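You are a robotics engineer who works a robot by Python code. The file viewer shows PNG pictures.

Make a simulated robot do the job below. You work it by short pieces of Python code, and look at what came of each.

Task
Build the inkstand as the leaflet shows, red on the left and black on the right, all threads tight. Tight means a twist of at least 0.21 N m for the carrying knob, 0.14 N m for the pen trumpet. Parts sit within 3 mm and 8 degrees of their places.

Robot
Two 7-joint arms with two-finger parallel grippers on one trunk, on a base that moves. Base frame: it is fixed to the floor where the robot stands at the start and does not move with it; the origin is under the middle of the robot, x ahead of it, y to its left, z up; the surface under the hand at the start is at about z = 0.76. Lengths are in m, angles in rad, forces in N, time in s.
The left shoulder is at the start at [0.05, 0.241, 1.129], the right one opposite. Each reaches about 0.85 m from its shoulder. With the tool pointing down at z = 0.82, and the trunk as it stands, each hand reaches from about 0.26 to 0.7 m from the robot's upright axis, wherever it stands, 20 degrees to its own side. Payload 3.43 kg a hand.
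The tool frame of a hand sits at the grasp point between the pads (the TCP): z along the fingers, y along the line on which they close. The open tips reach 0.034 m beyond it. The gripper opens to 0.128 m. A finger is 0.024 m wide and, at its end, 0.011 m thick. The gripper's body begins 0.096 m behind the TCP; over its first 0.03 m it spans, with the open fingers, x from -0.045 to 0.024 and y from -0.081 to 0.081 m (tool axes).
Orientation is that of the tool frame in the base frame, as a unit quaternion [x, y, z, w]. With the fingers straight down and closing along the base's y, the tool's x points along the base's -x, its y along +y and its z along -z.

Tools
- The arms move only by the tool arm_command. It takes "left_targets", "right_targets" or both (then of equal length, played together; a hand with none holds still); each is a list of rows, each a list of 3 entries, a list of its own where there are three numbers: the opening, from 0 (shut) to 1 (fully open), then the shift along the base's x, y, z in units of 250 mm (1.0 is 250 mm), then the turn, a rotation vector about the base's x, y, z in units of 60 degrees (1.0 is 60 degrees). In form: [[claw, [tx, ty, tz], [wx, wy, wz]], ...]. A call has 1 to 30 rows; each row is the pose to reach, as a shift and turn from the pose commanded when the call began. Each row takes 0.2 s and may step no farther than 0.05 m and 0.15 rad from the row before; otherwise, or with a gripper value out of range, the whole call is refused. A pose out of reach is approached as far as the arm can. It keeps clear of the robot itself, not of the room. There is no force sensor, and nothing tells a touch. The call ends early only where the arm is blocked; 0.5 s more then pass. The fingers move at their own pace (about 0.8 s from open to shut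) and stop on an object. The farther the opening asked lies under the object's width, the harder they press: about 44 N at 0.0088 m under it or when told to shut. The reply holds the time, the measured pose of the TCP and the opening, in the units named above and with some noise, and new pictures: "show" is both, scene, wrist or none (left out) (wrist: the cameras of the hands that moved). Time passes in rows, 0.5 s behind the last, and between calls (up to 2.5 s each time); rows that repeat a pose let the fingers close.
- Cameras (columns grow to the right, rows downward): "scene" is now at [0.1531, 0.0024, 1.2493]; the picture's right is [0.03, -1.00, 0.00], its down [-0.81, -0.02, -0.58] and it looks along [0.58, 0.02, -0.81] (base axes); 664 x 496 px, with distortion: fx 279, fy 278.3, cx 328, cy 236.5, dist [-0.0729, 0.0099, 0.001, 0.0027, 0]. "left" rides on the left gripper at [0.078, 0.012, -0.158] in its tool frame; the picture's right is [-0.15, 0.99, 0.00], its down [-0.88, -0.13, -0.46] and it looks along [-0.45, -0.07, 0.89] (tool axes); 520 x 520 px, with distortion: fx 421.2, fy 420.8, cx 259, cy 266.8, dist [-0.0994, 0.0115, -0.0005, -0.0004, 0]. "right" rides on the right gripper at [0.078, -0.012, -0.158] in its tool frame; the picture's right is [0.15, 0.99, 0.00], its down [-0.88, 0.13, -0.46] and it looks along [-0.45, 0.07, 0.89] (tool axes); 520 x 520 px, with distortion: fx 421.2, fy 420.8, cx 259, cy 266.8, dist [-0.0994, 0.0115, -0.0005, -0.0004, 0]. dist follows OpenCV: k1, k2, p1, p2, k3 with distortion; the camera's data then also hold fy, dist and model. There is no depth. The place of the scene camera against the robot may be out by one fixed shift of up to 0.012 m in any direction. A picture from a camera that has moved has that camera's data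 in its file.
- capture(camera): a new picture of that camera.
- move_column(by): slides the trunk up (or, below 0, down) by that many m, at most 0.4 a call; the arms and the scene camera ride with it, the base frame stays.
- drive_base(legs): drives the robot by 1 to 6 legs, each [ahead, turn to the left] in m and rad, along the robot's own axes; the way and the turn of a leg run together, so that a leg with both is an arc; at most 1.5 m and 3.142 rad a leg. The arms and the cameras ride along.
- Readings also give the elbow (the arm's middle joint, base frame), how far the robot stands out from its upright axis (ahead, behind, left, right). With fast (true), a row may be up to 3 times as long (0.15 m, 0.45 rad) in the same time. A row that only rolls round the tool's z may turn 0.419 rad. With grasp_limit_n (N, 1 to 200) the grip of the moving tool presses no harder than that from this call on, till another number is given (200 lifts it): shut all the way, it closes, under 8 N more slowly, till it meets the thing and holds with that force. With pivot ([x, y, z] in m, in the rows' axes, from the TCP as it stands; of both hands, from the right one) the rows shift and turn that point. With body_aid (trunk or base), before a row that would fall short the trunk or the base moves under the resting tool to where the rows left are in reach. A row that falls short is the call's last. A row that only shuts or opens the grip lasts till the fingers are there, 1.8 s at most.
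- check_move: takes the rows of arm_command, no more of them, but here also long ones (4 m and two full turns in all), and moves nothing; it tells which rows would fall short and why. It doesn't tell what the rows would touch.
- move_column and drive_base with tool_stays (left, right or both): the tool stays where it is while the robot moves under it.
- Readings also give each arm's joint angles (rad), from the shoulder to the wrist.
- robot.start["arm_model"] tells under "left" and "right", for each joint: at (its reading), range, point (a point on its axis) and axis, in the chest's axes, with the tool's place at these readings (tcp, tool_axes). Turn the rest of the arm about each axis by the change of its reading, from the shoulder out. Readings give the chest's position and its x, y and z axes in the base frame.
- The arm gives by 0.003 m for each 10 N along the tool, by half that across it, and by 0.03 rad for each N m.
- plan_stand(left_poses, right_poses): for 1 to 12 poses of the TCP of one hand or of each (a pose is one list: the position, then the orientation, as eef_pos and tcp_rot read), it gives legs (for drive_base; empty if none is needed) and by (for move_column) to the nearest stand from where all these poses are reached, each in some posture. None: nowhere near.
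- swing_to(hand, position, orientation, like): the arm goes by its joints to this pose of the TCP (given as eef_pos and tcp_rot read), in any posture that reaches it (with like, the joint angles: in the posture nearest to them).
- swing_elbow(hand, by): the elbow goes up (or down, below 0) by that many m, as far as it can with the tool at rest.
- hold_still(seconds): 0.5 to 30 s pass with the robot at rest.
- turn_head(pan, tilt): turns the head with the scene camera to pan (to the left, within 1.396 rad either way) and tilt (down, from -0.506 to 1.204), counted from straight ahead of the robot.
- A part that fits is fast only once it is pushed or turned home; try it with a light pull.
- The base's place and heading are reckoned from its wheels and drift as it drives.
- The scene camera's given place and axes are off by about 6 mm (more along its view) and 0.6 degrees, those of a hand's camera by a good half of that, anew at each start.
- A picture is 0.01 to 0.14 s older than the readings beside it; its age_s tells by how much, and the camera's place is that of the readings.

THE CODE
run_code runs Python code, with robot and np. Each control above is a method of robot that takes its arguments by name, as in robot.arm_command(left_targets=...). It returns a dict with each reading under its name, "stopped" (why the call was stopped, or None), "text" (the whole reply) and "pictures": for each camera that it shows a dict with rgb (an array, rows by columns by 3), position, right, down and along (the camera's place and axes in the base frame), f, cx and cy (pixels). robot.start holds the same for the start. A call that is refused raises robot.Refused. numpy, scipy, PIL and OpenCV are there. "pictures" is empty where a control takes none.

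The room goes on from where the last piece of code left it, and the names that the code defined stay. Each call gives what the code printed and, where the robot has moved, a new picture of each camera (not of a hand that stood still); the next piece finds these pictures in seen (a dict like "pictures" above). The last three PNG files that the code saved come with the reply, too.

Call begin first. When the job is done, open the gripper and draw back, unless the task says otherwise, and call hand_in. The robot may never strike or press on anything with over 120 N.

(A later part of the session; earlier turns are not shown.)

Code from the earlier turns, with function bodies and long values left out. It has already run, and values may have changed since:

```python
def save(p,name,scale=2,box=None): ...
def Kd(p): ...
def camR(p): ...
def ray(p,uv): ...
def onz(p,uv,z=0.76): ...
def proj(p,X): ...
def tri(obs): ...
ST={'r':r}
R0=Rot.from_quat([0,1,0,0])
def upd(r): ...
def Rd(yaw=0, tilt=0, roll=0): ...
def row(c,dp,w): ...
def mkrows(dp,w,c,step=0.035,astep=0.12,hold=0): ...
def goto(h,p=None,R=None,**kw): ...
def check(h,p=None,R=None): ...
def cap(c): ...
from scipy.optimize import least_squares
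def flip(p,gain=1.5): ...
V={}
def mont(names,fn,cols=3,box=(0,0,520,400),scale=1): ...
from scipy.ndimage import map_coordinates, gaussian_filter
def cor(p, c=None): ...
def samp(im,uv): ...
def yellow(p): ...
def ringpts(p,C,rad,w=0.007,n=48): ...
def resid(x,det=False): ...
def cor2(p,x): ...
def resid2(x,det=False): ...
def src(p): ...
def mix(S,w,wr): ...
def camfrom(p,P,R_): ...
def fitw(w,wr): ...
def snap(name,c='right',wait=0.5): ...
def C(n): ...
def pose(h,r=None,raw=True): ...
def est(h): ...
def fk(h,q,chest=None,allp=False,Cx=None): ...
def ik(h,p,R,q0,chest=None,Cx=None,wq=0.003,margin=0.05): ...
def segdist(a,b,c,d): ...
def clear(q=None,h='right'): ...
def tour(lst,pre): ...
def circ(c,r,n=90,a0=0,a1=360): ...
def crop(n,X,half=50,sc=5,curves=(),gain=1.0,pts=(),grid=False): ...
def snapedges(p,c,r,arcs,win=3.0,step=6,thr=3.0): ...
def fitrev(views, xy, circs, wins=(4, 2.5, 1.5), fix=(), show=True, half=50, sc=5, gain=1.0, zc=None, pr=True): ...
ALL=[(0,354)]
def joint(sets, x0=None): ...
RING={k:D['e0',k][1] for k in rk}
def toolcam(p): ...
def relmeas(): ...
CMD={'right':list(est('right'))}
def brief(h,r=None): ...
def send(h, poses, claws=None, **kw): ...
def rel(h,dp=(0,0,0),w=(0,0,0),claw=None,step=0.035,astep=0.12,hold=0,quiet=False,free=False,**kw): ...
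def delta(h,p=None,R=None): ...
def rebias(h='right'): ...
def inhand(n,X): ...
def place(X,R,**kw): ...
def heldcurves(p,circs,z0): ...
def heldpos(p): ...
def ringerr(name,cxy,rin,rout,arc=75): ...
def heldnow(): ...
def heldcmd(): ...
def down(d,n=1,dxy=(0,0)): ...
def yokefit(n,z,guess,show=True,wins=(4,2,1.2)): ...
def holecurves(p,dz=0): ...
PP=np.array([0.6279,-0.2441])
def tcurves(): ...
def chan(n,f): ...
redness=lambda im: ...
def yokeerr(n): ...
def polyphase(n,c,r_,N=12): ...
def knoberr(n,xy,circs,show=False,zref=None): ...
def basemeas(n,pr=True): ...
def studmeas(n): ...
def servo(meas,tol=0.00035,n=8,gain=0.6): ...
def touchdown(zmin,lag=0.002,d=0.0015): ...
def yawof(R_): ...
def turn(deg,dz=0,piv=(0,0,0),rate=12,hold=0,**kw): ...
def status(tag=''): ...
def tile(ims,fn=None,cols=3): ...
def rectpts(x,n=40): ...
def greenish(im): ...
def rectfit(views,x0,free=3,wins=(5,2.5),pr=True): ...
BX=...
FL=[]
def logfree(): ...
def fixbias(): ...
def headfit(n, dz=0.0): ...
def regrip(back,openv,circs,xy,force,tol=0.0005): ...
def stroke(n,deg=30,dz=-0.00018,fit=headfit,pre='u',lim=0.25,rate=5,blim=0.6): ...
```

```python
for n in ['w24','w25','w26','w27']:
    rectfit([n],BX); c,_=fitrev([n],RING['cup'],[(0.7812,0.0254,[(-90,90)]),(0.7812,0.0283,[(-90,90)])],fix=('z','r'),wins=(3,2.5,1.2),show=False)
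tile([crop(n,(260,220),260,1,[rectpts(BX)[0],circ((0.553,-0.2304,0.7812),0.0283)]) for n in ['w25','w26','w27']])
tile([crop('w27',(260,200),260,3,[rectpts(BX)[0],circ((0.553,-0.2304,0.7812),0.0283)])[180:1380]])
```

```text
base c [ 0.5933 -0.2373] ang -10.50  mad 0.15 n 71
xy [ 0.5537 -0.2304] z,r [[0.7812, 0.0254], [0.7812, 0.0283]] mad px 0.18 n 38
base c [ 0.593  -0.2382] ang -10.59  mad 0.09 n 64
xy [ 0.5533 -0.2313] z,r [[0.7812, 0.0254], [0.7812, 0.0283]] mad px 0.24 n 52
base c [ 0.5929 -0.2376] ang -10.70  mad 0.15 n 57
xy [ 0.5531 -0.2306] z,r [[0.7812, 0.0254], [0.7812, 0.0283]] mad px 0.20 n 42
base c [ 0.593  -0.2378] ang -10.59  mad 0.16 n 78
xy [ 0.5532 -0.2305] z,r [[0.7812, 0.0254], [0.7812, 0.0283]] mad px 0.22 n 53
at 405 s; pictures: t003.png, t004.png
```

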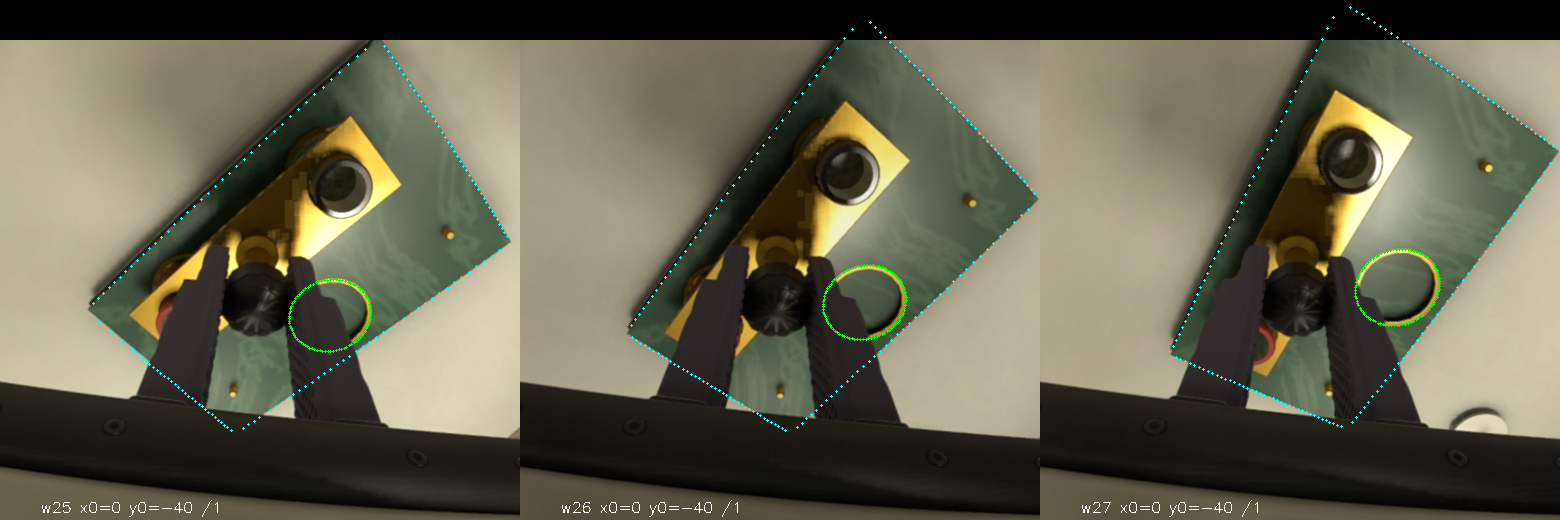

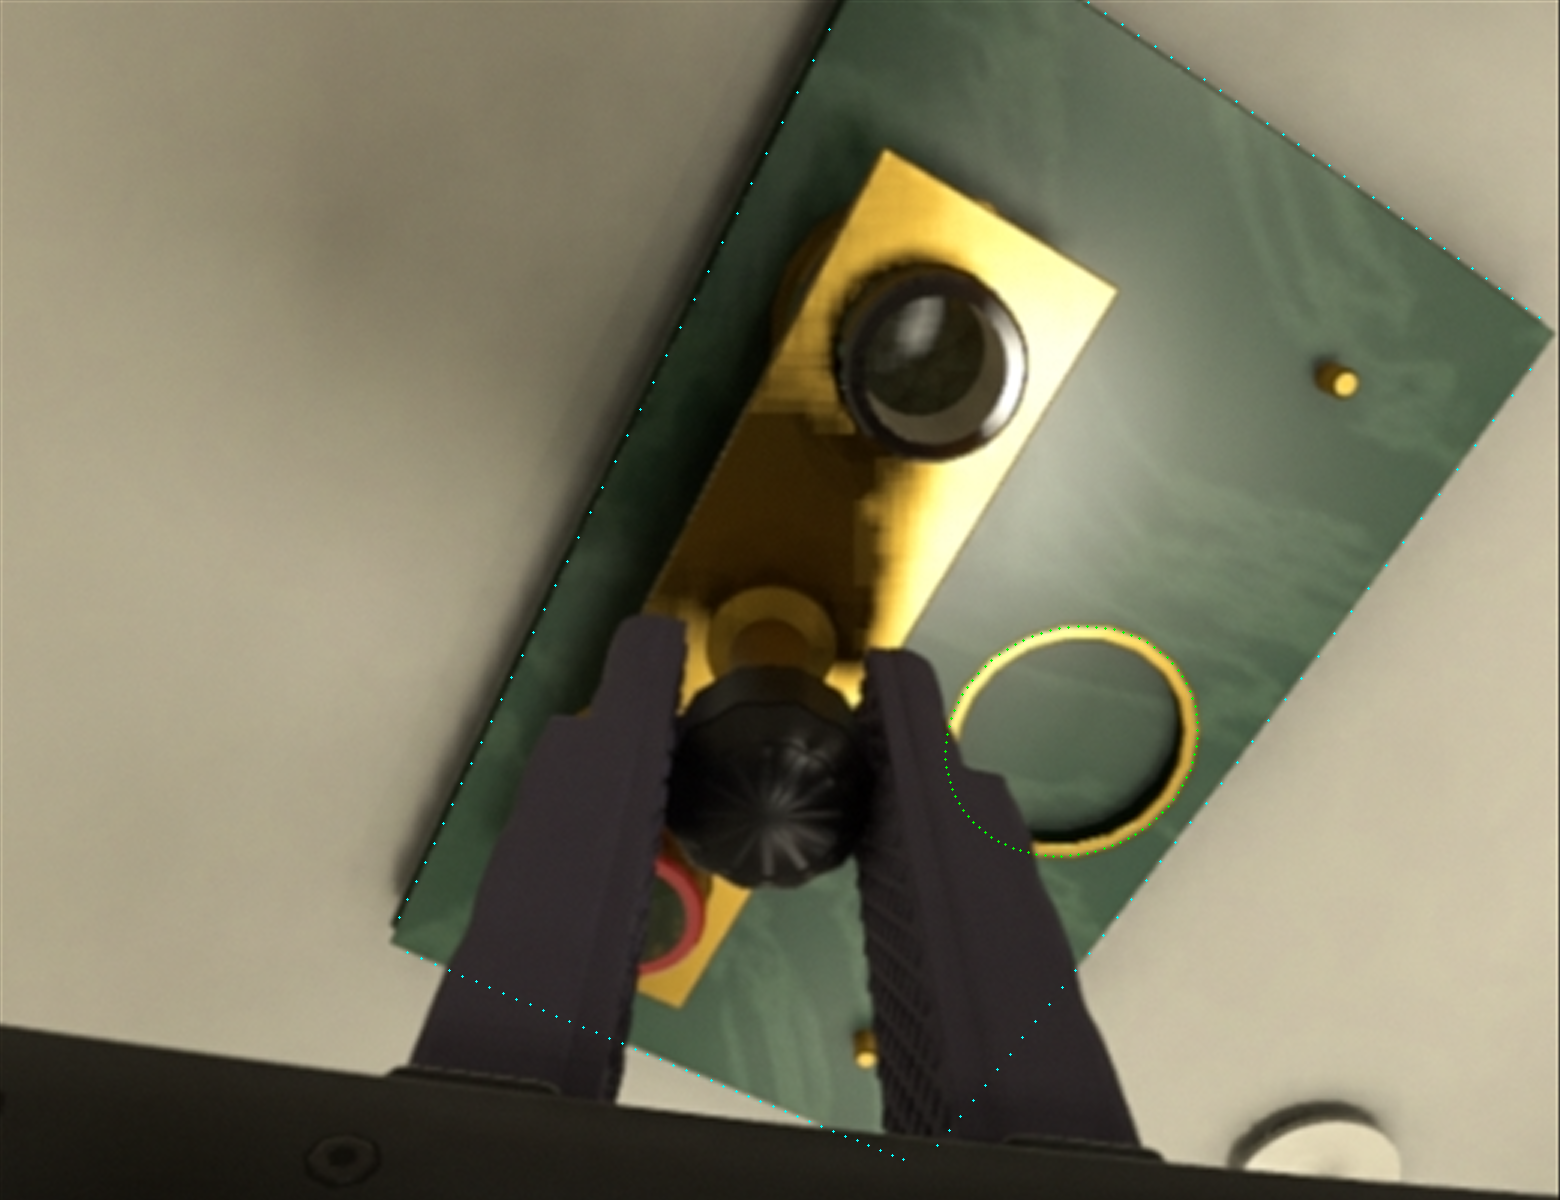

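```python
goto('right',(0.6283,-0.2441,CMD['right'][0][2]),quiet=True)
rel('right',claw=0.6,hold=3,quiet=True)
turn(250,rate=20)
goto('right',(0.6283,-0.2441,0.90),step=0.02)
goto('right',(0.61,-0.242,0.895),Rd(-10,30),step=0.02)
p=snap('x0')
xh,i1=fitrev(['x0'],PP,[(0.875,0.0149,ALL),(0.8145,0.0117,[(-70,70)])],fix=('x','y','r'),half=80,gain=0.6,wins=(4,2,1.5))
tile(i1+[crop('x0',(PP[0],PP[1],0.815),40,10,gain=0.7,grid=True)])
```

```text
r t 411.5 [ 0.6268 -0.2442  0.8982] ypr -10.3 0.0 -0.0 err mm [-1.5 -0.1 -1.8] deg [-0.03 -0.04 -0.3 ] gap 0.0771 q [0.92, 1.415, -1.087, 1.808, -1.702, 1.436, -2.145] 
r t 412.9 [ 0.6095 -0.2428  0.8936] ypr -9.9 29.9 -0.2 err mm [-0.5 -0.8 -1.4] deg [-0.13  0.12  0.04] gap 0.0771 q [0.756, 1.602, -1.21, 2.286, -2.423, 1.161, -1.574] 
xy [ 0.6279 -0.2441] z,r [[0.8776, 0.0149], [0.8173, 0.0117]] mad px 0.42 n 78
at 413 s; pictures: scene, right, t005.png
```

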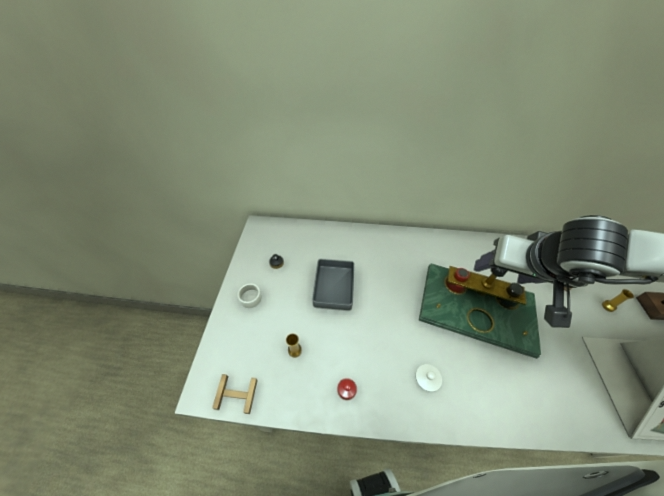

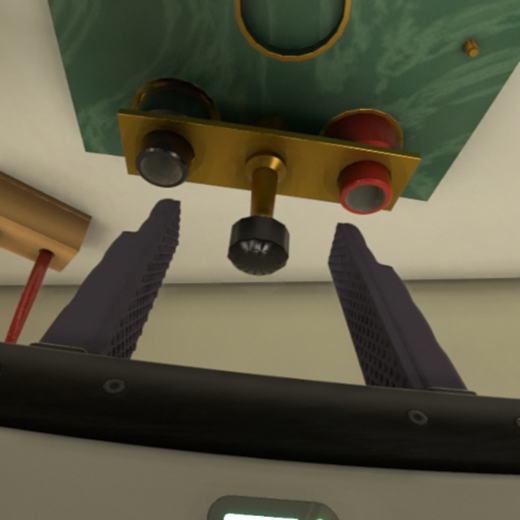

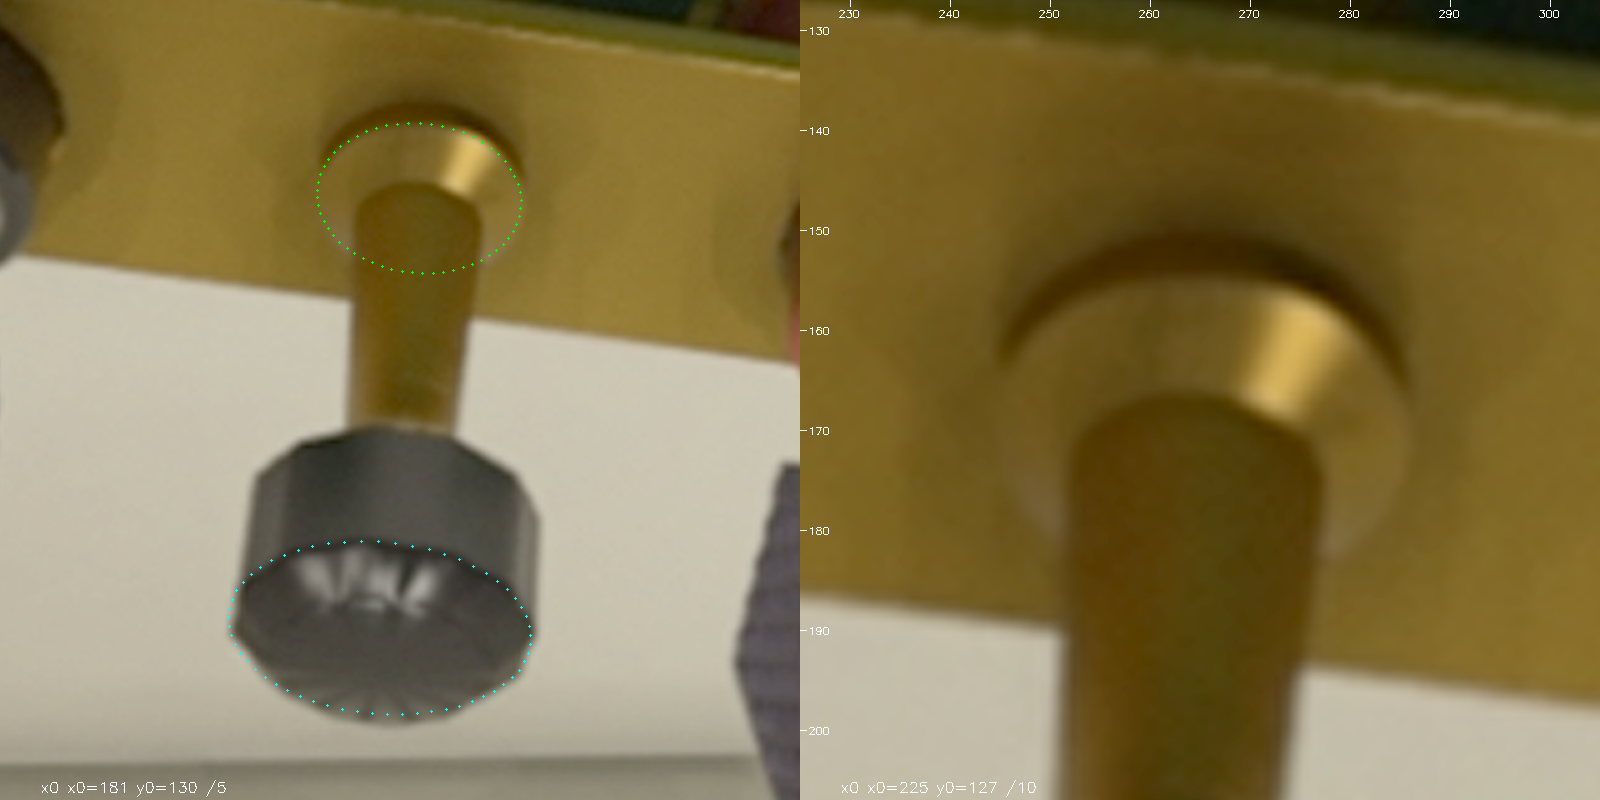

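```python
goto('right',(0.6288,-0.2438,0.90),Rd(-10,0),step=0.02)
goto('right',(0.6288,-0.2438,0.879),Rd(20,0),step=0.01,claw=0.36)
snap('tmp'); print(knoberr('tmp',PP,[(0.8772,0.0149,ALL)])[:2])
rel('right',claw=0.0,hold=2,grasp_limit_n=15)
def rectfit(views,x0,free=3,wins=(5,2.5),pr=True):
    x=np.array(x0,float)
    for win in wins:
        E=[]
        for n in views:
            p=C(n); im=gaussian_filter(p['rgb'].astype(float),(0.6,0.6,0)); X,N=rectpts(x)
            uv=proj(p,X); nn=proj(p,X+N*1e-3)-uv; nn/=np.linalg.norm(nn,axis=1,keepdims=True)
            ss=np.arange(-win-3,win+3.01,0.25); G=uv[:,None]+ss[None,:,None]*nn[:,None]
            pr_=np.stack([samp(im[...,k],G) for k in range(3)],-1); Rr=pr_[...,0]
            g=Rr[:,4:]-Rr[:,:-4]; j=g.argmax(1); idx=[];pts=[]
            for k in range(len(X)):
                if uv[k].min()<10 or uv[k].max()>510 or np.dot(p['position']-X[k],N[k])>-0.012: continue
                i_,o_=pr_[k,:4].mean(0),pr_[k,-4:].mean(0)
                if greenish(i_)<0.035 or o_[0]<i_[0]+25 or o_[2]<0.6*o_[0] or o_[2]>o_[1] or not 4<j[k]<g.shape[1]-5: continue
                w=np.clip(g[k]-0.5*g[k,j[k]],0,None); idx.append(k); pts.append(uv[k]+nn[k]*(w*ss[2:-2]).sum()/w.sum())
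            if idx: E.append((np.array(idx),onz(p,np.array(pts),0.7805)))
        if not E: print('no edges'); return x
        def f(v):
            y=x.copy(); y[:free]=v; X,N=rectpts(y)
            return np.concatenate([((W-X[i])*N[i]).sum(1)*1000 for i,W in E]+[(v[:2]-x[:2])*30])
        s_=least_squares(f,x[:free],loss='cauchy',f_scale=0.3,x_scale=0.001); x[:free]=s_.x
    if pr: print('base c',x[:2],'ang %.2f'%np.degrees(x[2]),x[3:5] if free>3 else '','mad %.2f n %d'%(np.median(abs(s_.fun)),len(s_.fun)))
    return x
stroke(25,12,dz=-0.00005,pre='w',rate=6)
```

```text
r t 414.8 [ 0.6271 -0.2449  0.8986] ypr -10.0 -0.2 0.1 err mm [-1.7 -1.1 -1.4] deg [ 0.19  0.21 -0.01] gap 0.0771 q [0.897, 1.412, -1.059, 1.799, -1.698, 1.442, -2.159] 
r t 416.2 [ 0.6278 -0.2443  0.8773] ypr 19.8 -0.1 -0.1 err mm [-1.  -0.5 -1.7] deg [-0.13  0.1  -0.16] gap 0.0587 q [0.864, 1.393, -1.079, 1.782, -1.73, 1.396, -2.676] 
(array([ 0.627 , -0.2449,  0.8772]), array([ 0.6268, -0.2442]))
r t 419.0 [ 0.6273 -0.2444  0.8768] ypr 19.9 -0.2 -0.1 err mm [-1.5 -0.6 -2.2] deg [-0.16  0.16 -0.11] gap 0.029 q [0.862, 1.393, -1.079, 1.782, -1.73, 1.396, -2.676] 
start (array([0.3183, 0.371 ]), np.float64(12.9), np.float64(0.2), np.float64(14.93)) base -10.48
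yaw 8 z 0.8765 lag [-2.  -0.1 -2.5] twist 0.07 gap 0.029 q7 -2.47 hand [0.4 0.3] 11.9 0.18 14.8 base [ 0.5914 -0.2379] -10.42
yaw -4 z 0.8776 lag [-2.  -1.  -1.3] twist -0.19 gap 0.029 q7 -2.255 hand [0.4 0.1] 12.7 0.13 14.8 base [ 0.5916 -0.2381] -10.29
yaw -16 z 0.8777 lag [-1.9 -0.3 -1.2] twist -0.15 gap 0.029 q7 -2.046 hand [0.3 0.2] 7.6 0.06 14.86 base [ 0.5917 -0.2376] -10.36
yaw -28 z 0.8770 lag [-1.   0.4 -1.8] twist -0.14 gap 0.029 q7 -1.836 hand [0.2 0.1] 14.2 0.23 15.01 base [ 0.5925 -0.2364] -10.56
yaw -40 z 0.8766 lag [-1.1  0.5 -2.1] twist -0.39 gap 0.029 q7 -1.623 hand [0.3 0.1] 13.3 0.23 14.94 base [ 0.5923 -0.2372] -10.51
yaw -52 z 0.8767 lag [-0.9  1.  -2. ] twist -0.28 gap 0.029 q7 -1.417 hand [0.2 0.2] 12.4 0.18 14.92 base [ 0.5925 -0.2359] -10.46
yaw -64 z 0.8768 lag [-0.7  1.1 -1.9] twist -0.06 gap 0.0289 q7 -1.213 hand [0.3 0.4] 12.6 0.25 14.82 base [ 0.5932 -0.2362] -10.32
yaw -76 z 0.8765 lag [-0.8  0.9 -2.1] twist -0.00 gap 0.0289 q7 -1.007 hand [0.2 0.6] 13.0 0.14 14.75 base [ 0.5928 -0.2365] -10.30
yaw -88 z 0.8765 lag [-0.5  0.3 -2.1] twist -0.18 gap 0.0289 q7 -0.791 hand [ 0.4 -0.2] 16.6 0.07 14.92 base [ 0.5928 -0.2375] -10.37
yaw -100 z 0.8765 lag [-0.2  0.7 -2. ] twist -0.39 gap 0.0289 q7 -0.579 hand [0.3 0.5] 15.4 0.19 14.82 base [ 0.5932 -0.2366] -10.47
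yaw -112 z 0.8766 lag [-0.1  0.7 -1.9] twist -0.15 gap 0.0289 q7 -0.375 hand [0.1 0.1] 14.5 0.08 14.87 base [ 0.5935 -0.2367] -10.47
yaw -124 z 0.8768 lag [ 0.2  0.7 -1.6] twist -0.31 gap 0.0289 q7 -0.162 hand [0.  0.2] 13.0 0.17 14.97 base [ 0.5933 -0.2371] -10.42
yaw -136 z 0.8764 lag [ 0.1  0.3 -1.9] twist -0.53 gap 0.0289 q7 0.049 hand [0.  0.2] 13.2 0.26 14.99 base [ 0.5938 -0.237 ] -10.49
yaw -148 z 0.8765 lag [ 0.   0.2 -1.8] twist -0.22 gap 0.0289 q7 0.255 hand [-0.1  0.1] 14.0 0.26 15.02 base [ 0.5934 -0.2381] -10.24
yaw -160 z 0.8767 lag [ 0.3  0.1 -1.6] twist -0.35 gap 0.0289 q7 0.468 hand [-0.   0.2] 14.4 0.26 15.0 base [ 0.5932 -0.2378] -10.49
yaw -172 z 0.8767 lag [ 0.4 -0.1 -1.5] twist -0.32 gap 0.0289 q7 0.674 hand [-0.   0.2] 15.1 0.21 14.96 base [ 0.5933 -0.2382] -10.51
yaw 176 z 0.8759 lag [ 0.2  0.3 -2.2] twist -0.11 gap 0.0289 q7 0.878 hand [-0.1  0.2] 14.6 0.27 15.0 base [ 0.5931 -0.2379] -10.50
yaw 164 z 0.8761 lag [ 0.3  0.4 -2. ] twist -0.13 gap 0.0289 q7 1.086 hand [-0.1  0.2] 14.4 0.29 14.99 base [ 0.5937 -0.2367] -10.54
yaw 152 z 0.8761 lag [ 0.1  0.3 -1.9] twist -0.12 gap 0.0289 q7 1.3 hand [-0.2  0.2] 14.3 0.27 14.99 base [ 0.5931 -0.2375] -10.47
yaw 140 z 0.8764 lag [ 0.4  0.1 -1.6] twist -0.27 gap 0.0287 q7 1.517 hand [-0.3  0.2] 14.9 0.32 15.02 base [ 0.5936 -0.2368] -10.53
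yaw 128 z 0.8766 lag [ 0.5  0.1 -1.4] twist -0.10 gap 0.0287 q7 1.717 hand [-0.3  0.1] 15.5 0.25 14.95 base [ 0.5937 -0.2367] -10.48
yaw 116 z 0.8765 lag [ 0.1 -0.2 -1.4] twist -0.15 gap 0.0287 q7 1.927 hand [-0.2  0.1] 14.6 0.24 14.96 base [ 0.5933 -0.2369] -10.55
yaw 104 z 0.8762 lag [-0.3 -0.3 -1.6] twist -0.17 gap 0.0287 q7 2.138 hand [-0.3  0.2] 14.6 0.22 14.86 base [ 0.5931 -0.237 ] -10.58
yaw 92 z 0.8769 lag [ 0.  -0.6 -0.9] twist -0.27 gap 0.0287 q7 2.354 hand [-0.2 -0.2] 15.2 0.13 15.01 base [ 0.5934 -0.2375] -10.49
yaw 80 z 0.8777 lag [ 0.4 -0.2 -0.1] twist -0.40 gap 0.0286 q7 2.564 hand [-1.5 -0. ] 23.9 0.27 14.91 base [ 0.5937 -0.2376] -10.46
at 452 s; pictures: scene, right
```

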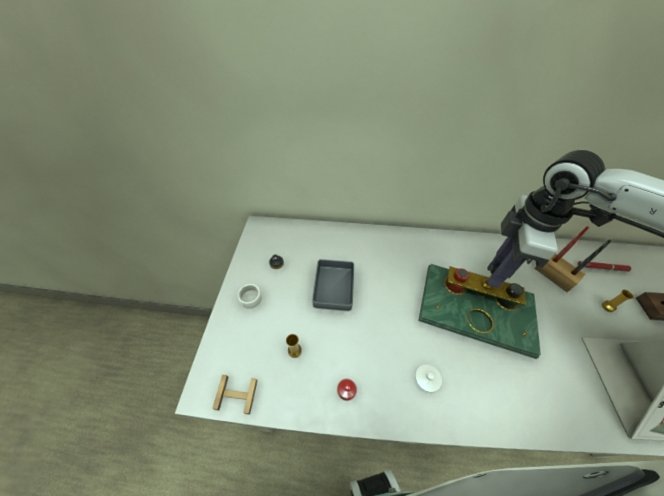

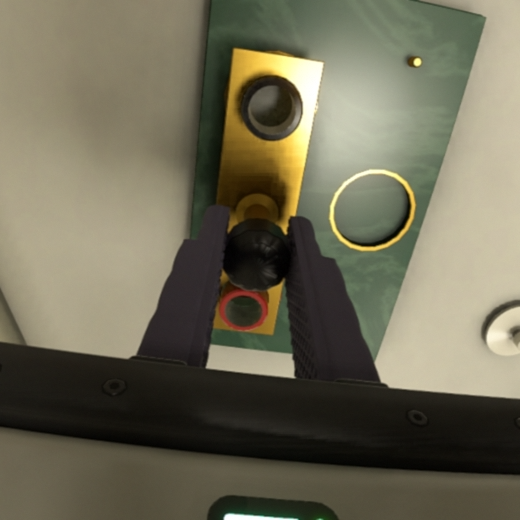

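```python
rel('right',claw=0.36,hold=3,quiet=True)
FL.clear()
for i in range(5):
    turn(30,rate=15); logfree(); status()
snap('tmp'); print(knoberr('tmp',PP,[(0.8765,0.0149,ALL)])[:2],headfit('tmp'))
rel('right',claw=0.0,hold=2,grasp_limit_n=15)
stroke(10,4,dz=0,pre='y',rate=2,lim=0.8)
```

```text
yaw 110.0 tcp [ 0.6275 -0.2438  0.8774] lag mm [-1.3  0.  -0.3] deg [ 0.05  0.02 -0.12] gap 0.0466 q7 2.033
 yaw 140.0 tcp [ 0.6275 -0.2436  0.8775] lag mm [-1.3  0.2 -0.3] deg [-0.02  0.1  -0.12] gap 0.0466 q7 1.51
 yaw 170.0 tcp [ 0.6296 -0.2423  0.8768] lag mm [ 0.8  1.5 -0.9] deg [-0.1   0.1  -0.06] gap 0.0466 q7 0.986
 yaw -160.0 tcp [ 0.6276 -0.2439  0.877 ] lag mm [-1.2 -0.1 -0.8] deg [0.23 0.09 0.03] gap 0.0466 q7 0.456
 yaw -130.0 tcp [ 0.6291 -0.2439  0.8771] lag mm [ 0.3 -0.1 -0.7] deg [0.18 0.16 0.21] gap 0.0466 q7 -0.073
(array([ 0.6288, -0.2437,  0.8765]), array([ 0.6286, -0.2436])) (array([-0.2585, -0.1157]), np.float64(23.2), np.float64(0.17), np.float64(15.0))
r t 460.4 [ 0.6283 -0.2427  0.878 ] ypr -130.0 -0.0 -0.3 err mm [-0.5  1.1  0.3] deg [0.23 0.24 0.03] gap 0.0286 q [0.792, 1.382, -0.998, 1.775, -1.737, 1.407, -0.068] 
start (array([-0.6045,  0.0166]), np.float64(22.5), np.float64(0.2), np.float64(14.86)) base -10.44
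yaw -134 z 0.8781 lag [-0.4  1.3  0.3] twist 0.07 gap 0.0286 q7 0.0 hand [-0.6  0.1] 21.8 0.19 14.91 base [ 0.5926 -0.2364] -10.34
yaw -138 z 0.8780 lag [-0.4  1.6  0.3] twist 0.15 gap 0.0286 q7 0.07 hand [-0.5  0.1] 22.2 0.24 14.93 base [ 0.5926 -0.2365] -10.33
yaw -142 z 0.8781 lag [-0.3  1.3  0.4] twist 0.04 gap 0.0286 q7 0.145 hand [-0.6  0.1] 22.6 0.25 14.92 base [ 0.5927 -0.2367] -10.33
yaw -146 z 0.8774 lag [-0.8  0.6 -0.3] twist 0.22 gap 0.0286 q7 0.211 hand [-0.6  0.2] 24.1 0.24 14.9 base [ 0.5926 -0.2373] -10.16
yaw -150 z 0.8779 lag [-0.6  0.9  0.2] twist 0.00 gap 0.0286 q7 0.284 hand [-0.7  0.1] 25.2 0.25 14.91 base [ 0.5921 -0.2374] -10.39
yaw -154 z 0.8779 lag [-0.4  0.9  0.2] twist 0.06 gap 0.0286 q7 0.354 hand [-0.8  0.1] 25.3 0.26 14.9 base [ 0.5924 -0.2372] -10.37
yaw -158 z 0.8779 lag [-0.3  0.6  0.2] twist 0.14 gap 0.0286 q7 0.421 hand [-0.8  0. ] 24.8 0.24 14.89 base [ 0.5923 -0.2375] -10.46
yaw -162 z 0.8779 lag [-0.6  0.3  0.2] twist 0.06 gap 0.0286 q7 0.494 hand [-0.9  0.1] 25.3 0.27 14.87 base [ 0.5924 -0.2377] -10.43
yaw -166 z 0.8777 lag [-0.6  0.4 -0.1] twist -0.04 gap 0.0288 q7 0.564 hand [-1.   0.1] 26.3 0.24 14.84 base [ 0.5926 -0.2375] -10.47
yaw -170 z 0.8780 lag [-0.3  0.5  0.2] twist 0.11 gap 0.0289 q7 0.634 hand [-0.9  0.1] 26.6 0.29 14.87 base [ 0.5926 -0.2374] -10.41
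at 473 s; pictures: scene, right
```

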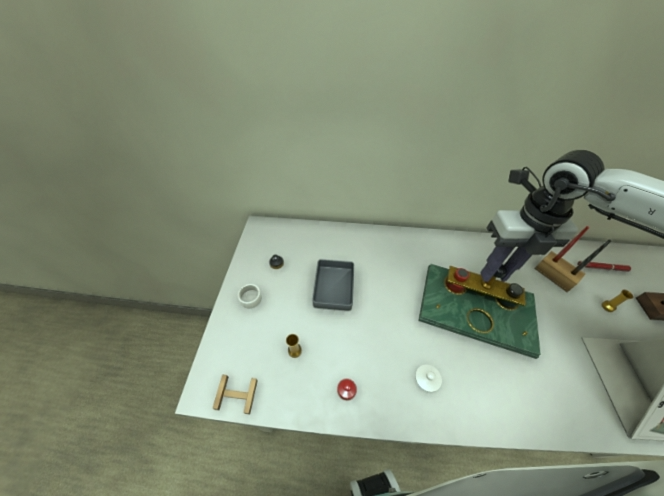

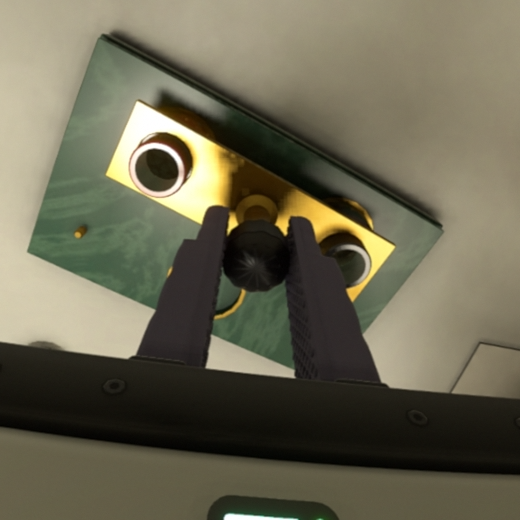

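```python
stroke(16,6,dz=0,pre='y',rate=3,lim=0.7)
```

```text
start (array([-0.8785,  0.0974]), np.float64(26.7), np.float64(0.28), np.float64(14.87)) base -10.41
yaw -176 z 0.8778 lag [-0.1 -0.5  0. ] twist -0.04 gap 0.029 q7 0.745 hand [-1.3  0.3] 2.3 0.24 14.85 base [ 0.5928 -0.2381] -10.45
yaw 178 z 0.8780 lag [ 0.2 -0.7  0.2] twist -0.07 gap 0.0289 q7 0.852 hand [-1.3  0.1] 8.1 0.25 14.87 base [ 0.593 -0.238] -10.46
yaw 172 z 0.8777 lag [ 0.4 -0.4 -0. ] twist 0.21 gap 0.029 q7 0.951 hand [-1.3  0.2] 13.4 0.28 14.91 base [ 0.5936 -0.2378] -10.46
yaw 166 z 0.8775 lag [ 0.1 -0.6 -0.3] twist 0.19 gap 0.0286 q7 1.058 hand [-1.3  0.1] 19.4 0.27 14.9 base [ 0.5928 -0.2378] -10.50
yaw 160 z 0.8777 lag [-0.2 -0.5 -0.1] twist 0.33 gap 0.0284 q7 1.155 hand [-1.6  0.1] 26.4 0.26 14.89 base [ 0.5931 -0.2379] -10.53
yaw 154 z 0.8774 lag [-0.4 -0.9 -0.3] twist 0.22 gap 0.0291 q7 1.262 hand [-1.7  0.1] 0.1 0.3 14.84 base [ 0.5932 -0.2386] -10.55
yaw 148 z 0.8780 lag [-0.  -0.4  0.2] twist 0.22 gap 0.0291 q7 1.368 hand [-1.8  0.2] 4.7 0.3 14.83 base [ 0.5938 -0.2383] -10.50
yaw 142 z 0.8777 lag [-0.2 -0.5 -0. ] twist 0.17 gap 0.0292 q7 1.475 hand [-1.9  0.1] 9.8 0.3 14.88 base [ 0.5933 -0.2382] -10.56
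yaw 136 z 0.8776 lag [ 0.4 -0.6 -0.2] twist -0.30 gap 0.0293 q7 1.585 hand [-1.2  0.3] 16.7 0.28 14.92 base [ 0.5933 -0.2376] -10.61
yaw 130 z 0.8775 lag [-0.6  0.3 -0.3] twist 0.23 gap 0.0283 q7 1.684 hand [-2.   0.1] 24.4 0.19 14.92 base [ 0.5935 -0.2377] -10.73
yaw 124 z 0.8774 lag [-0.6  0.1 -0.4] twist 0.32 gap 0.0288 q7 1.787 hand [-1.8  0.2] 28.9 0.24 14.93 base [ 0.5934 -0.2375] -10.66
yaw 118 z 0.8770 lag [-0.5 -0.7 -0.8] twist 0.31 gap 0.029 q7 1.888 hand [-1.2  0.1] 4.5 0.29 14.82 base [ 0.5931 -0.2376] -10.47
yaw 112 z 0.8769 lag [ 0.3 -0.8 -0.9] twist 0.40 gap 0.0294 q7 1.99 hand [-0.5  0.2] 9.7 0.28 14.92 base [ 0.5939 -0.2372] -10.52
yaw 106 z 0.8773 lag [ 0.  -0.2 -0.5] twist -0.01 gap 0.0289 q7 2.105 hand [-1.8  0.1] 14.6 0.24 14.89 base [ 0.5937 -0.2382] -10.65
yaw 100 z 0.8774 lag [ 0.4  0.4 -0.4] twist 0.28 gap 0.0284 q7 2.206 hand [-1.8  0. ] 22.4 0.17 14.96 base [ 0.5939 -0.2377] -10.49
yaw 94 z 0.8771 lag [ 0.1 -0.5 -0.7] twist 0.27 gap 0.0289 q7 2.309 hand [-1.4  0.2] 24.5 0.21 14.91 base [ 0.5932 -0.2389] -10.51
at 492 s; pictures: scene, right
```

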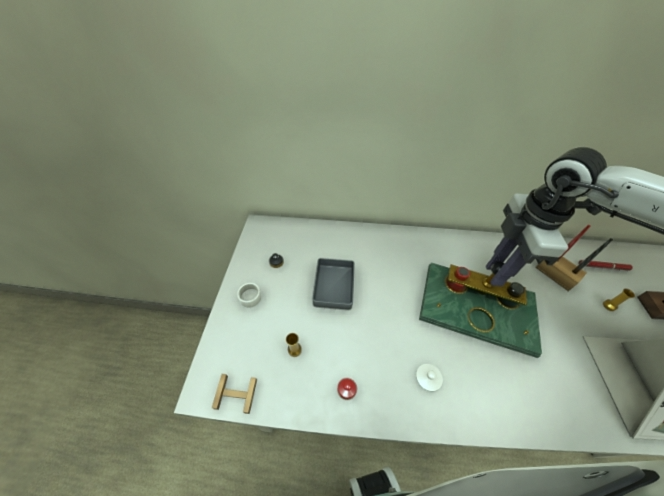

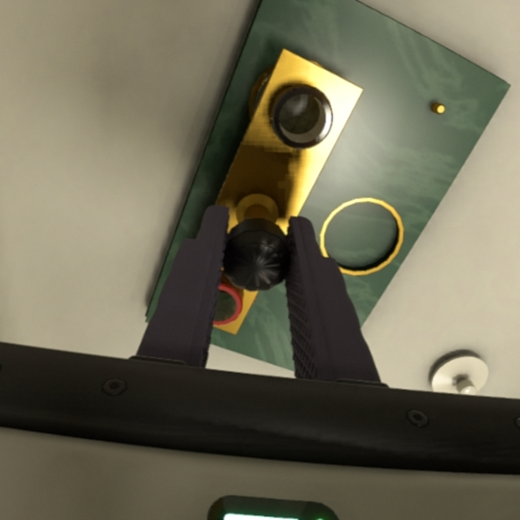

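```python
turn(1.0)
rel('right',claw=0.36,hold=3,quiet=True)
turn(165,rate=15)
for i in range(6):
    turn(-5,rate=2.5); status('free')
snap('tmp'); print(knoberr('tmp',PP,[(0.8765,0.0149,ALL)])[:2],headfit('tmp'))
rel('right',claw=0.0,hold=2,grasp_limit_n=24)
stroke(16,5,dz=0,pre='y',rate=2.5,lim=1.1)
```

```text
free yaw -105.0 tcp [ 0.6282 -0.2441  0.8769] lag mm [-0.6 -0.3 -0.8] deg [-0.05  0.24 -0.23] gap 0.0458 q7 -0.497
free yaw -110.0 tcp [ 0.6282 -0.2441  0.8769] lag mm [-0.6 -0.3 -0.9] deg [-0.04  0.25 -0.16] gap 0.0458 q7 -0.41
free yaw -115.0 tcp [ 0.6285 -0.244   0.8773] lag mm [-0.3 -0.2 -0.5] deg [ 0.01  0.19 -0.12] gap 0.0458 q7 -0.325
free yaw -120.0 tcp [ 0.6282 -0.2437  0.8769] lag mm [-0.6  0.1 -0.9] deg [-0.04  0.25 -0.14] gap 0.0458 q7 -0.237
free yaw -125.0 tcp [ 0.6283 -0.2436  0.8775] lag mm [-0.5  0.2 -0.2] deg [ 0.02  0.17 -0.09] gap 0.0458 q7 -0.15
free yaw -130.0 tcp [ 0.6281 -0.2437  0.8772] lag mm [-0.7  0.1 -0.5] deg [ 0.    0.15 -0.09] gap 0.0458 q7 -0.063
(array([ 0.628 , -0.2435,  0.8765]), array([ 0.6286, -0.2438])) (array([-0.6206,  0.4329]), np.float64(11.8), np.float64(0.2), np.float64(14.97))
r t 503.5 [ 0.6285 -0.244   0.8772] ypr -130.1 0.1 -0.0 err mm [-0.3 -0.2 -0.5] deg [-0.04  0.1  -0.07] gap 0.029 q [0.822, 1.386, -1.035, 1.777, -1.737, 1.4, -0.063] 
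start (array([-0.6071, -0.0012]), np.float64(10.7), np.float64(0.23), np.float64(14.83)) base -10.51
yaw -135 z 0.8773 lag [-0.1 -0.1 -0.4] twist 0.01 gap 0.0287 q7 0.023 hand [-0.4  0.1] 15.7 0.24 14.87 base [ 0.5928 -0.2378] -10.43
yaw -140 z 0.8771 lag [-0.4 -0.2 -0.7] twist 0.08 gap 0.0281 q7 0.11 hand [-0.4  0.2] 21.5 0.21 14.91 base [ 0.5927 -0.2378] -10.38
yaw -145 z 0.8772 lag [-0.2 -0.1 -0.5] twist 0.24 gap 0.0281 q7 0.194 hand [-0.4  0.2] 23.9 0.22 14.94 base [ 0.5928 -0.2381] -10.29
yaw -150 z 0.8769 lag [-0.7  0.1 -0.8] twist 0.35 gap 0.0281 q7 0.283 hand [-0.4  0.2] 24.4 0.21 14.88 base [ 0.5922 -0.2378] -10.41
yaw -155 z 0.8771 lag [-0.4  0.1 -0.7] twist 0.51 gap 0.0281 q7 0.368 hand [-0.6  0.1] 24.8 0.3 14.97 base [ 0.5927 -0.2384] -10.46
yaw -160 z 0.8772 lag [-0.2  0.  -0.5] twist 0.28 gap 0.0282 q7 0.459 hand [-0.7  0.1] 25.3 0.31 14.93 base [ 0.5925 -0.2376] -10.52
yaw -165 z 0.8772 lag [-0.2 -0.2 -0.5] twist 0.30 gap 0.0282 q7 0.543 hand [-0.7  0.1] 25.5 0.28 14.84 base [ 0.5926 -0.2381] -10.48
yaw -170 z 0.8773 lag [ 0.1  0.2 -0.4] twist 0.21 gap 0.0282 q7 0.632 hand [-0.5  0.1] 26.1 0.3 14.89 base [ 0.5924 -0.238 ] -10.48
yaw -175 z 0.8771 lag [-0.1  0.3 -0.7] twist 0.62 gap 0.0285 q7 0.714 hand [-0.3  0.3] 27.6 0.31 14.84 base [ 0.5924 -0.2381] -10.43
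yaw 180 z 0.8772 lag [ 0.2  0.5 -0.6] twist 0.36 gap 0.0287 q7 0.803 hand [-0.2  0.1] 1.3 0.27 14.91 base [ 0.5927 -0.2372] -10.38
yaw 175 z 0.8772 lag [ 0.3 -0.2 -0.6] twist 0.40 gap 0.0288 q7 0.888 hand [-0.3  0.2] 6.4 0.33 14.83 base [ 0.5927 -0.2378] -10.46
yaw 170 z 0.8771 lag [-0.2  0.1 -0.7] twist 0.31 gap 0.0288 q7 0.977 hand [-0.6  0.2] 11.3 0.3 14.91 base [ 0.5927 -0.2376] -10.51
yaw 165 z 0.8774 lag [ 0.1  0.  -0.3] twist 0.27 gap 0.0285 q7 1.065 hand [-0.5  0.1] 16.7 0.28 14.88 base [ 0.5927 -0.2374] -10.53
yaw 160 z 0.8775 lag [-0.1  0.  -0.3] twist 0.23 gap 0.0283 q7 1.154 hand [-0.7  0.1] 21.8 0.26 14.9 base [ 0.5928 -0.2378] -10.47
yaw 155 z 0.8777 lag [-0.   0.2 -0.1] twist 0.52 gap 0.0284 q7 1.239 hand [-1.1  0.2] 25.9 0.28 14.91 base [ 0.5933 -0.2374] -10.51
yaw 150 z 0.8772 lag [-0.8 -0.2 -0.5] twist 0.34 gap 0.029 q7 1.328 hand [-1.8  0.2] 0.8 0.27 14.89 base [ 0.593  -0.2379] -10.54
at 524 s; pictures: scene, right
```

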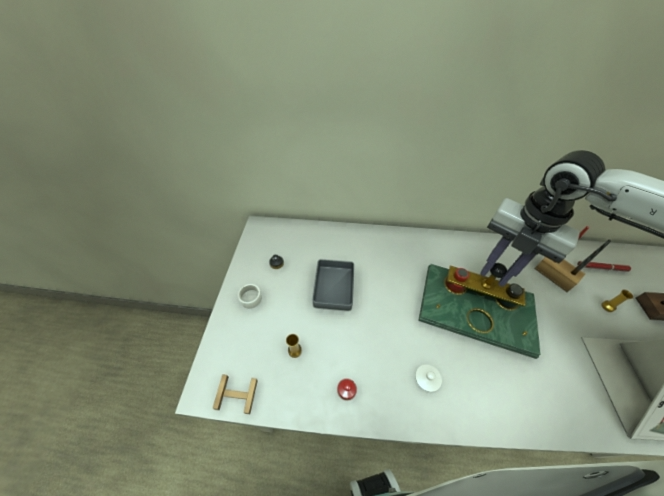

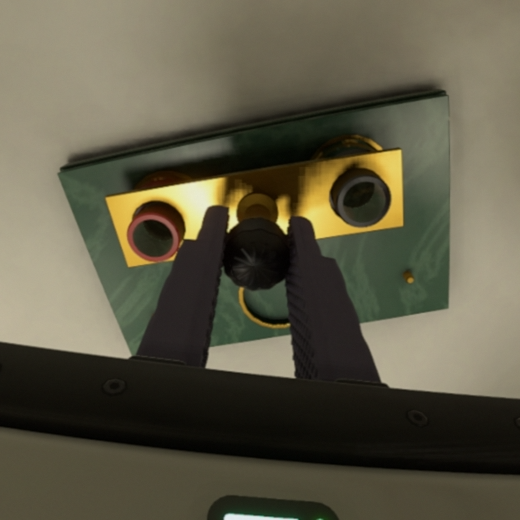

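```python
turn(1.0)
rel('right',claw=0.36,hold=3,quiet=True)
turn(75,rate=15); rel('right',(0,0,0.004),quiet=True); status('free')
rel('right',claw=0.0,hold=2,grasp_limit_n=15)
for i in range(10):
    rel('right',(0,0,-0.001),quiet=True); P,w=status()
    if P[2]<0.8775: break
```

```text
free yaw -134.0 tcp [ 0.6286 -0.2434  0.8808] lag mm [-0.2  0.4 -0.9] deg [ 0.11 -0.09  0.02] gap 0.0459 q7 0.012
r t 530.5 [ 0.6287 -0.2434  0.8808] ypr -134.0 -0.2 0.0 err mm [-0.1  0.4 -0.9] deg [ 0.08 -0.15 -0.04] gap 0.0287 q [0.876, 1.4, -1.082, 1.791, -1.723, 1.4, 0.012] 
 yaw -134.0 tcp [ 0.6288 -0.2435  0.8809] lag mm [-0.   0.3  0.2] deg [ 0.06 -0.18 -0.03] gap 0.0287 q7 0.012
 yaw -134.0 tcp [ 0.6289 -0.2439  0.881 ] lag mm [ 0.1 -0.1  1.2] deg [ 0.04 -0.18 -0.1 ] gap 0.0287 q7 0.012
 yaw -134.0 tcp [ 0.6284 -0.2434  0.8805] lag mm [-0.4  0.4  1.7] deg [ 0.05 -0.11 -0.05] gap 0.0287 q7 0.012
 yaw -134.0 tcp [ 0.6279 -0.2437  0.8805] lag mm [-0.9  0.1  2.8] deg [-0.04 -0.19 -0.11] gap 0.0287 q7 0.014
 yaw -134.0 tcp [ 0.6282 -0.2435  0.8809] lag mm [-0.6  0.3  4.2] deg [ 0.   -0.25 -0.15] gap 0.0287 q7 0.014
 yaw -134.0 tcp [ 0.6286 -0.2436  0.8809] lag mm [-0.2  0.2  5.2] deg [ 0.03 -0.3  -0.11] gap 0.0287 q7 0.012
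 yaw -134.0 tcp [ 0.6288 -0.2439  0.8809] lag mm [-0.  -0.1  6.1] deg [ 0.11 -0.39 -0.2 ] gap 0.0289 q7 0.012
 yaw -134.0 tcp [ 0.6287 -0.2438  0.8794] lag mm [-0.1 -0.   5.6] deg [ 0.08 -0.35 -0.13] gap 0.0289 q7 0.012
 yaw -134.0 tcp [ 0.6289 -0.2438  0.878 ] lag mm [ 0.1 -0.   5.3] deg [ 0.11 -0.1  -0.35] gap 0.0289 q7 0.01
 yaw -134.0 tcp [ 0.6284 -0.2438  0.8771] lag mm [-0.4  0.   5.4] deg [ 0.08 -0.12 -0.33] gap 0.029 q7 0.012
at 534 s; pictures: scene, right
```

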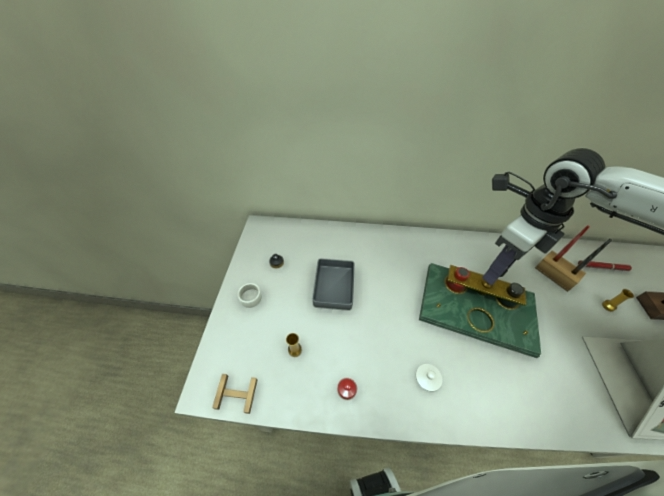

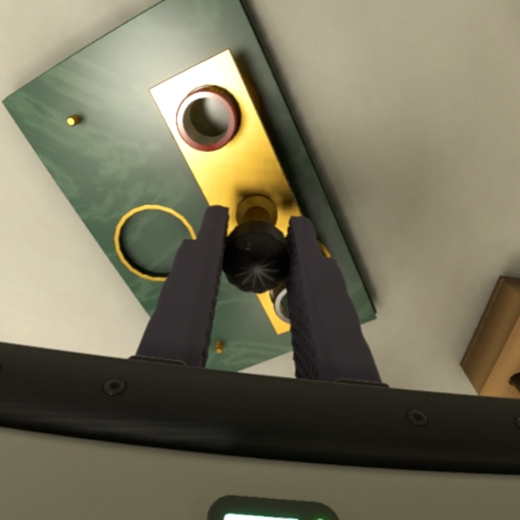

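```python
rel('right',(0,0,0.006),quiet=True)
rel('right',claw=0.6,hold=3,quiet=True)
rel('right',(0,0,0.07),step=0.02)
goto('right',(0.52,-0.08,0.96),Rd(-70,0),claw=0.8)
print(tri([(C('f1'),(109,79)),(C('f2'),(199,146)),(C('f3'),(148,91))]))
n7=tour([((0.38,0.04,0.88),Rd(-50,0)),((0.38,0.06,0.85),Rd(-100,25)),((0.385,0.04,0.86),Rd(-170,15))],'o')
tile([crop(n,(0.375,0.036,0.772),55,5,gain=0.7,grid=True) for n in n7+['f1','f2','f3']])
```

```text
r t 537.4 [ 0.6288 -0.2446  0.9481] ypr -134.2 -0.1 0.0 err mm [ 0.  -0.8  0.4] deg [ 0.06 -0.07 -0.22] gap 0.0767 q [0.972, 1.433, -0.99, 1.829, -1.649, 1.576, 0.014] 
r t 539.7 [ 0.518  -0.0816  0.9611] ypr -70.1 0.2 0.2 err mm [-2.  -1.6  1.1] deg [-0.07 -0.26 -0.13] gap 0.1027 q [1.058, 1.072, -1.037, 2.201, -1.726, 1.77, -0.429] 
(array([0.3722, 0.0344, 0.7629]), [array([0.1, 0.6]), array([-0.2, -0.2]), array([0.5, 0.4])])
r t 541.4 [0.3778 0.0398 0.8775] ypr -50.2 0.3 0.0 err mm [-2.2 -0.2 -2.5] deg [-0.24 -0.23 -0.24] gap 0.1027 q [1.019, 0.553, -1.407, 2.262, -2.023, 1.759, -0.197] 
   clear ([np.float64(0.23), np.float64(0.23), np.float64(0.509)], array([ 0.5024, -0.2289,  1.0672]))
r t 543.6 [0.379  0.0603 0.8482] ypr -100.2 25.3 -0.0 err mm [-1.   0.3 -1.8] deg [-0.33  0.09 -0.23] gap 0.1027 q [1.279, 0.206, -1.745, 1.751, -1.634, 1.754, 0.646] 
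   clear ([np.float64(0.346), np.float64(0.355), np.float64(0.533)], array([ 0.5127, -0.1123,  1.1184]))
r t 546.2 [0.3852 0.039  0.8597] ypr -170.2 14.7 -0.4 err mm [ 0.2 -1.  -0.3] deg [ 0.39 -0.23 -0.32] gap 0.1027 q [1.189, 0.623, -1.576, 2.058, -1.698, 1.475, 1.698] 
   clear ([np.float64(0.23), np.float64(0.23), np.float64(0.506)], array([ 0.5195, -0.2426,  1.1119]))
at 547 s; pictures: scene, right, t006.png
```

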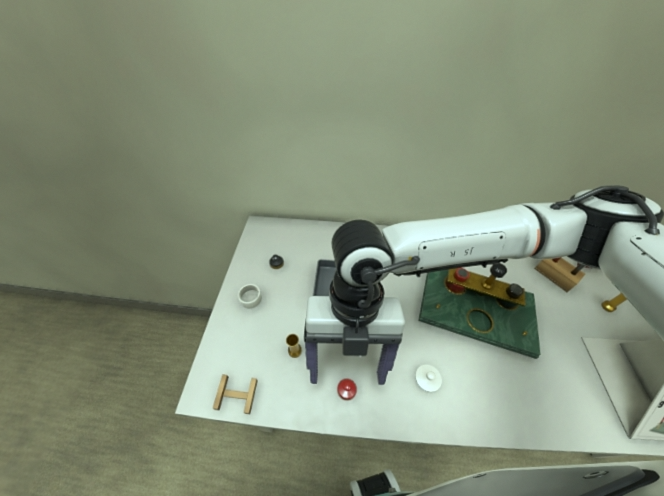

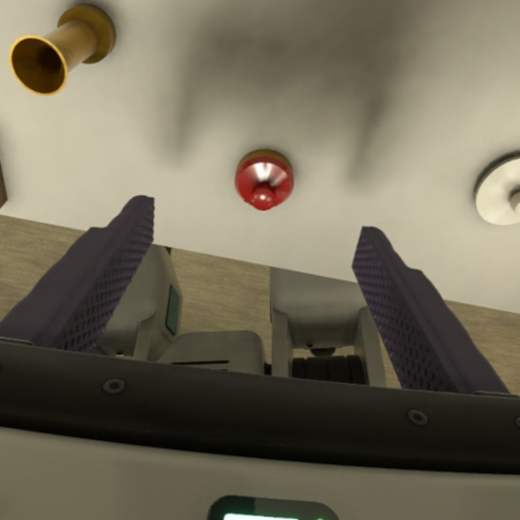

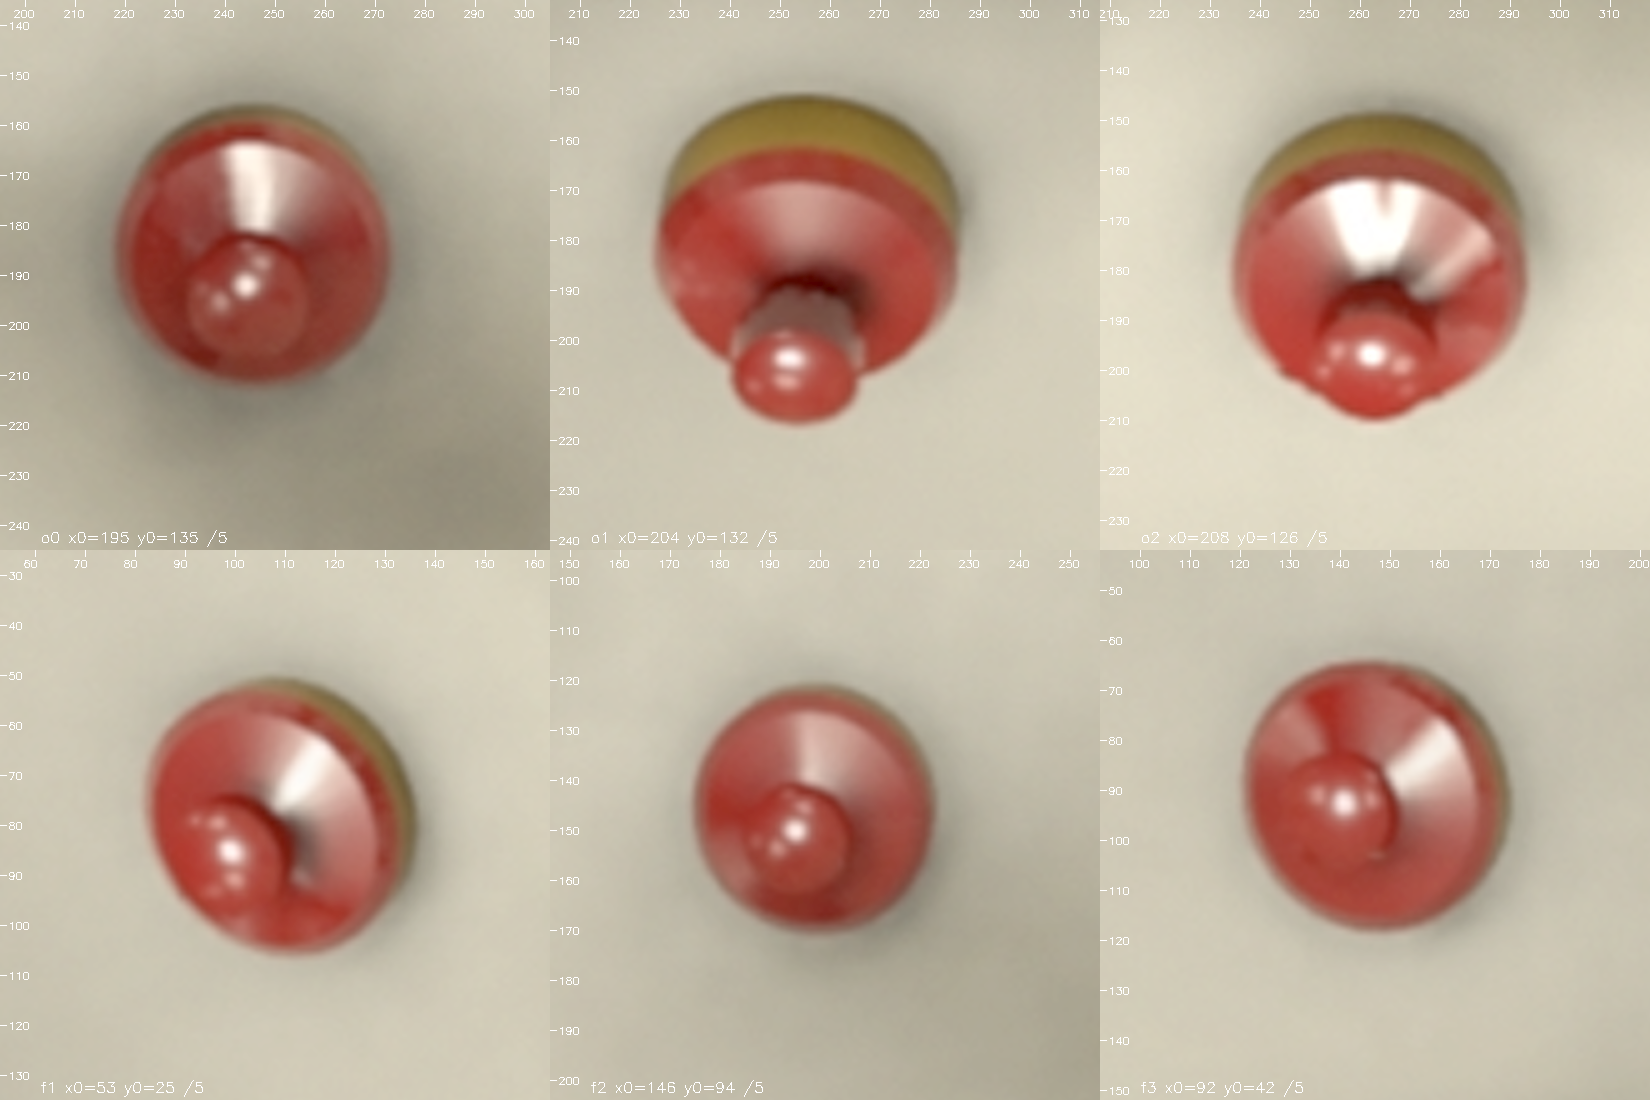

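```python
print(tri([(C('o0'),(244.5,194.5)),(C('o1'),(253,207.5)),(C('o2'),(263,198.5))]))
CAP=[(0.7605,0.0183,[(-70,70)]),(0.769,0.0183,[(-100,100)]),(0.774,0.017,[(-30,30)]),(0.7915,0.007,[(100,260)])]
xc,ims=fitrev(n7,(0.373,0.0345),CAP,half=45,sc=6,gain=0.7,wins=(3,2,1.2)); tile(ims)
```

```text
(array([0.3721, 0.0343, 0.7871]), [array([0.2, 1. ]), array([-0.4, -1. ]), array([-0. ,  0.6])])
xy [0.3722 0.0343] z,r [[0.76, 0.0187], [0.7695, 0.0185], [0.7737, 0.0167], [0.7882, 0.0072]] mad px 0.22 n 286
at 547 s; pictures: t007.png
```

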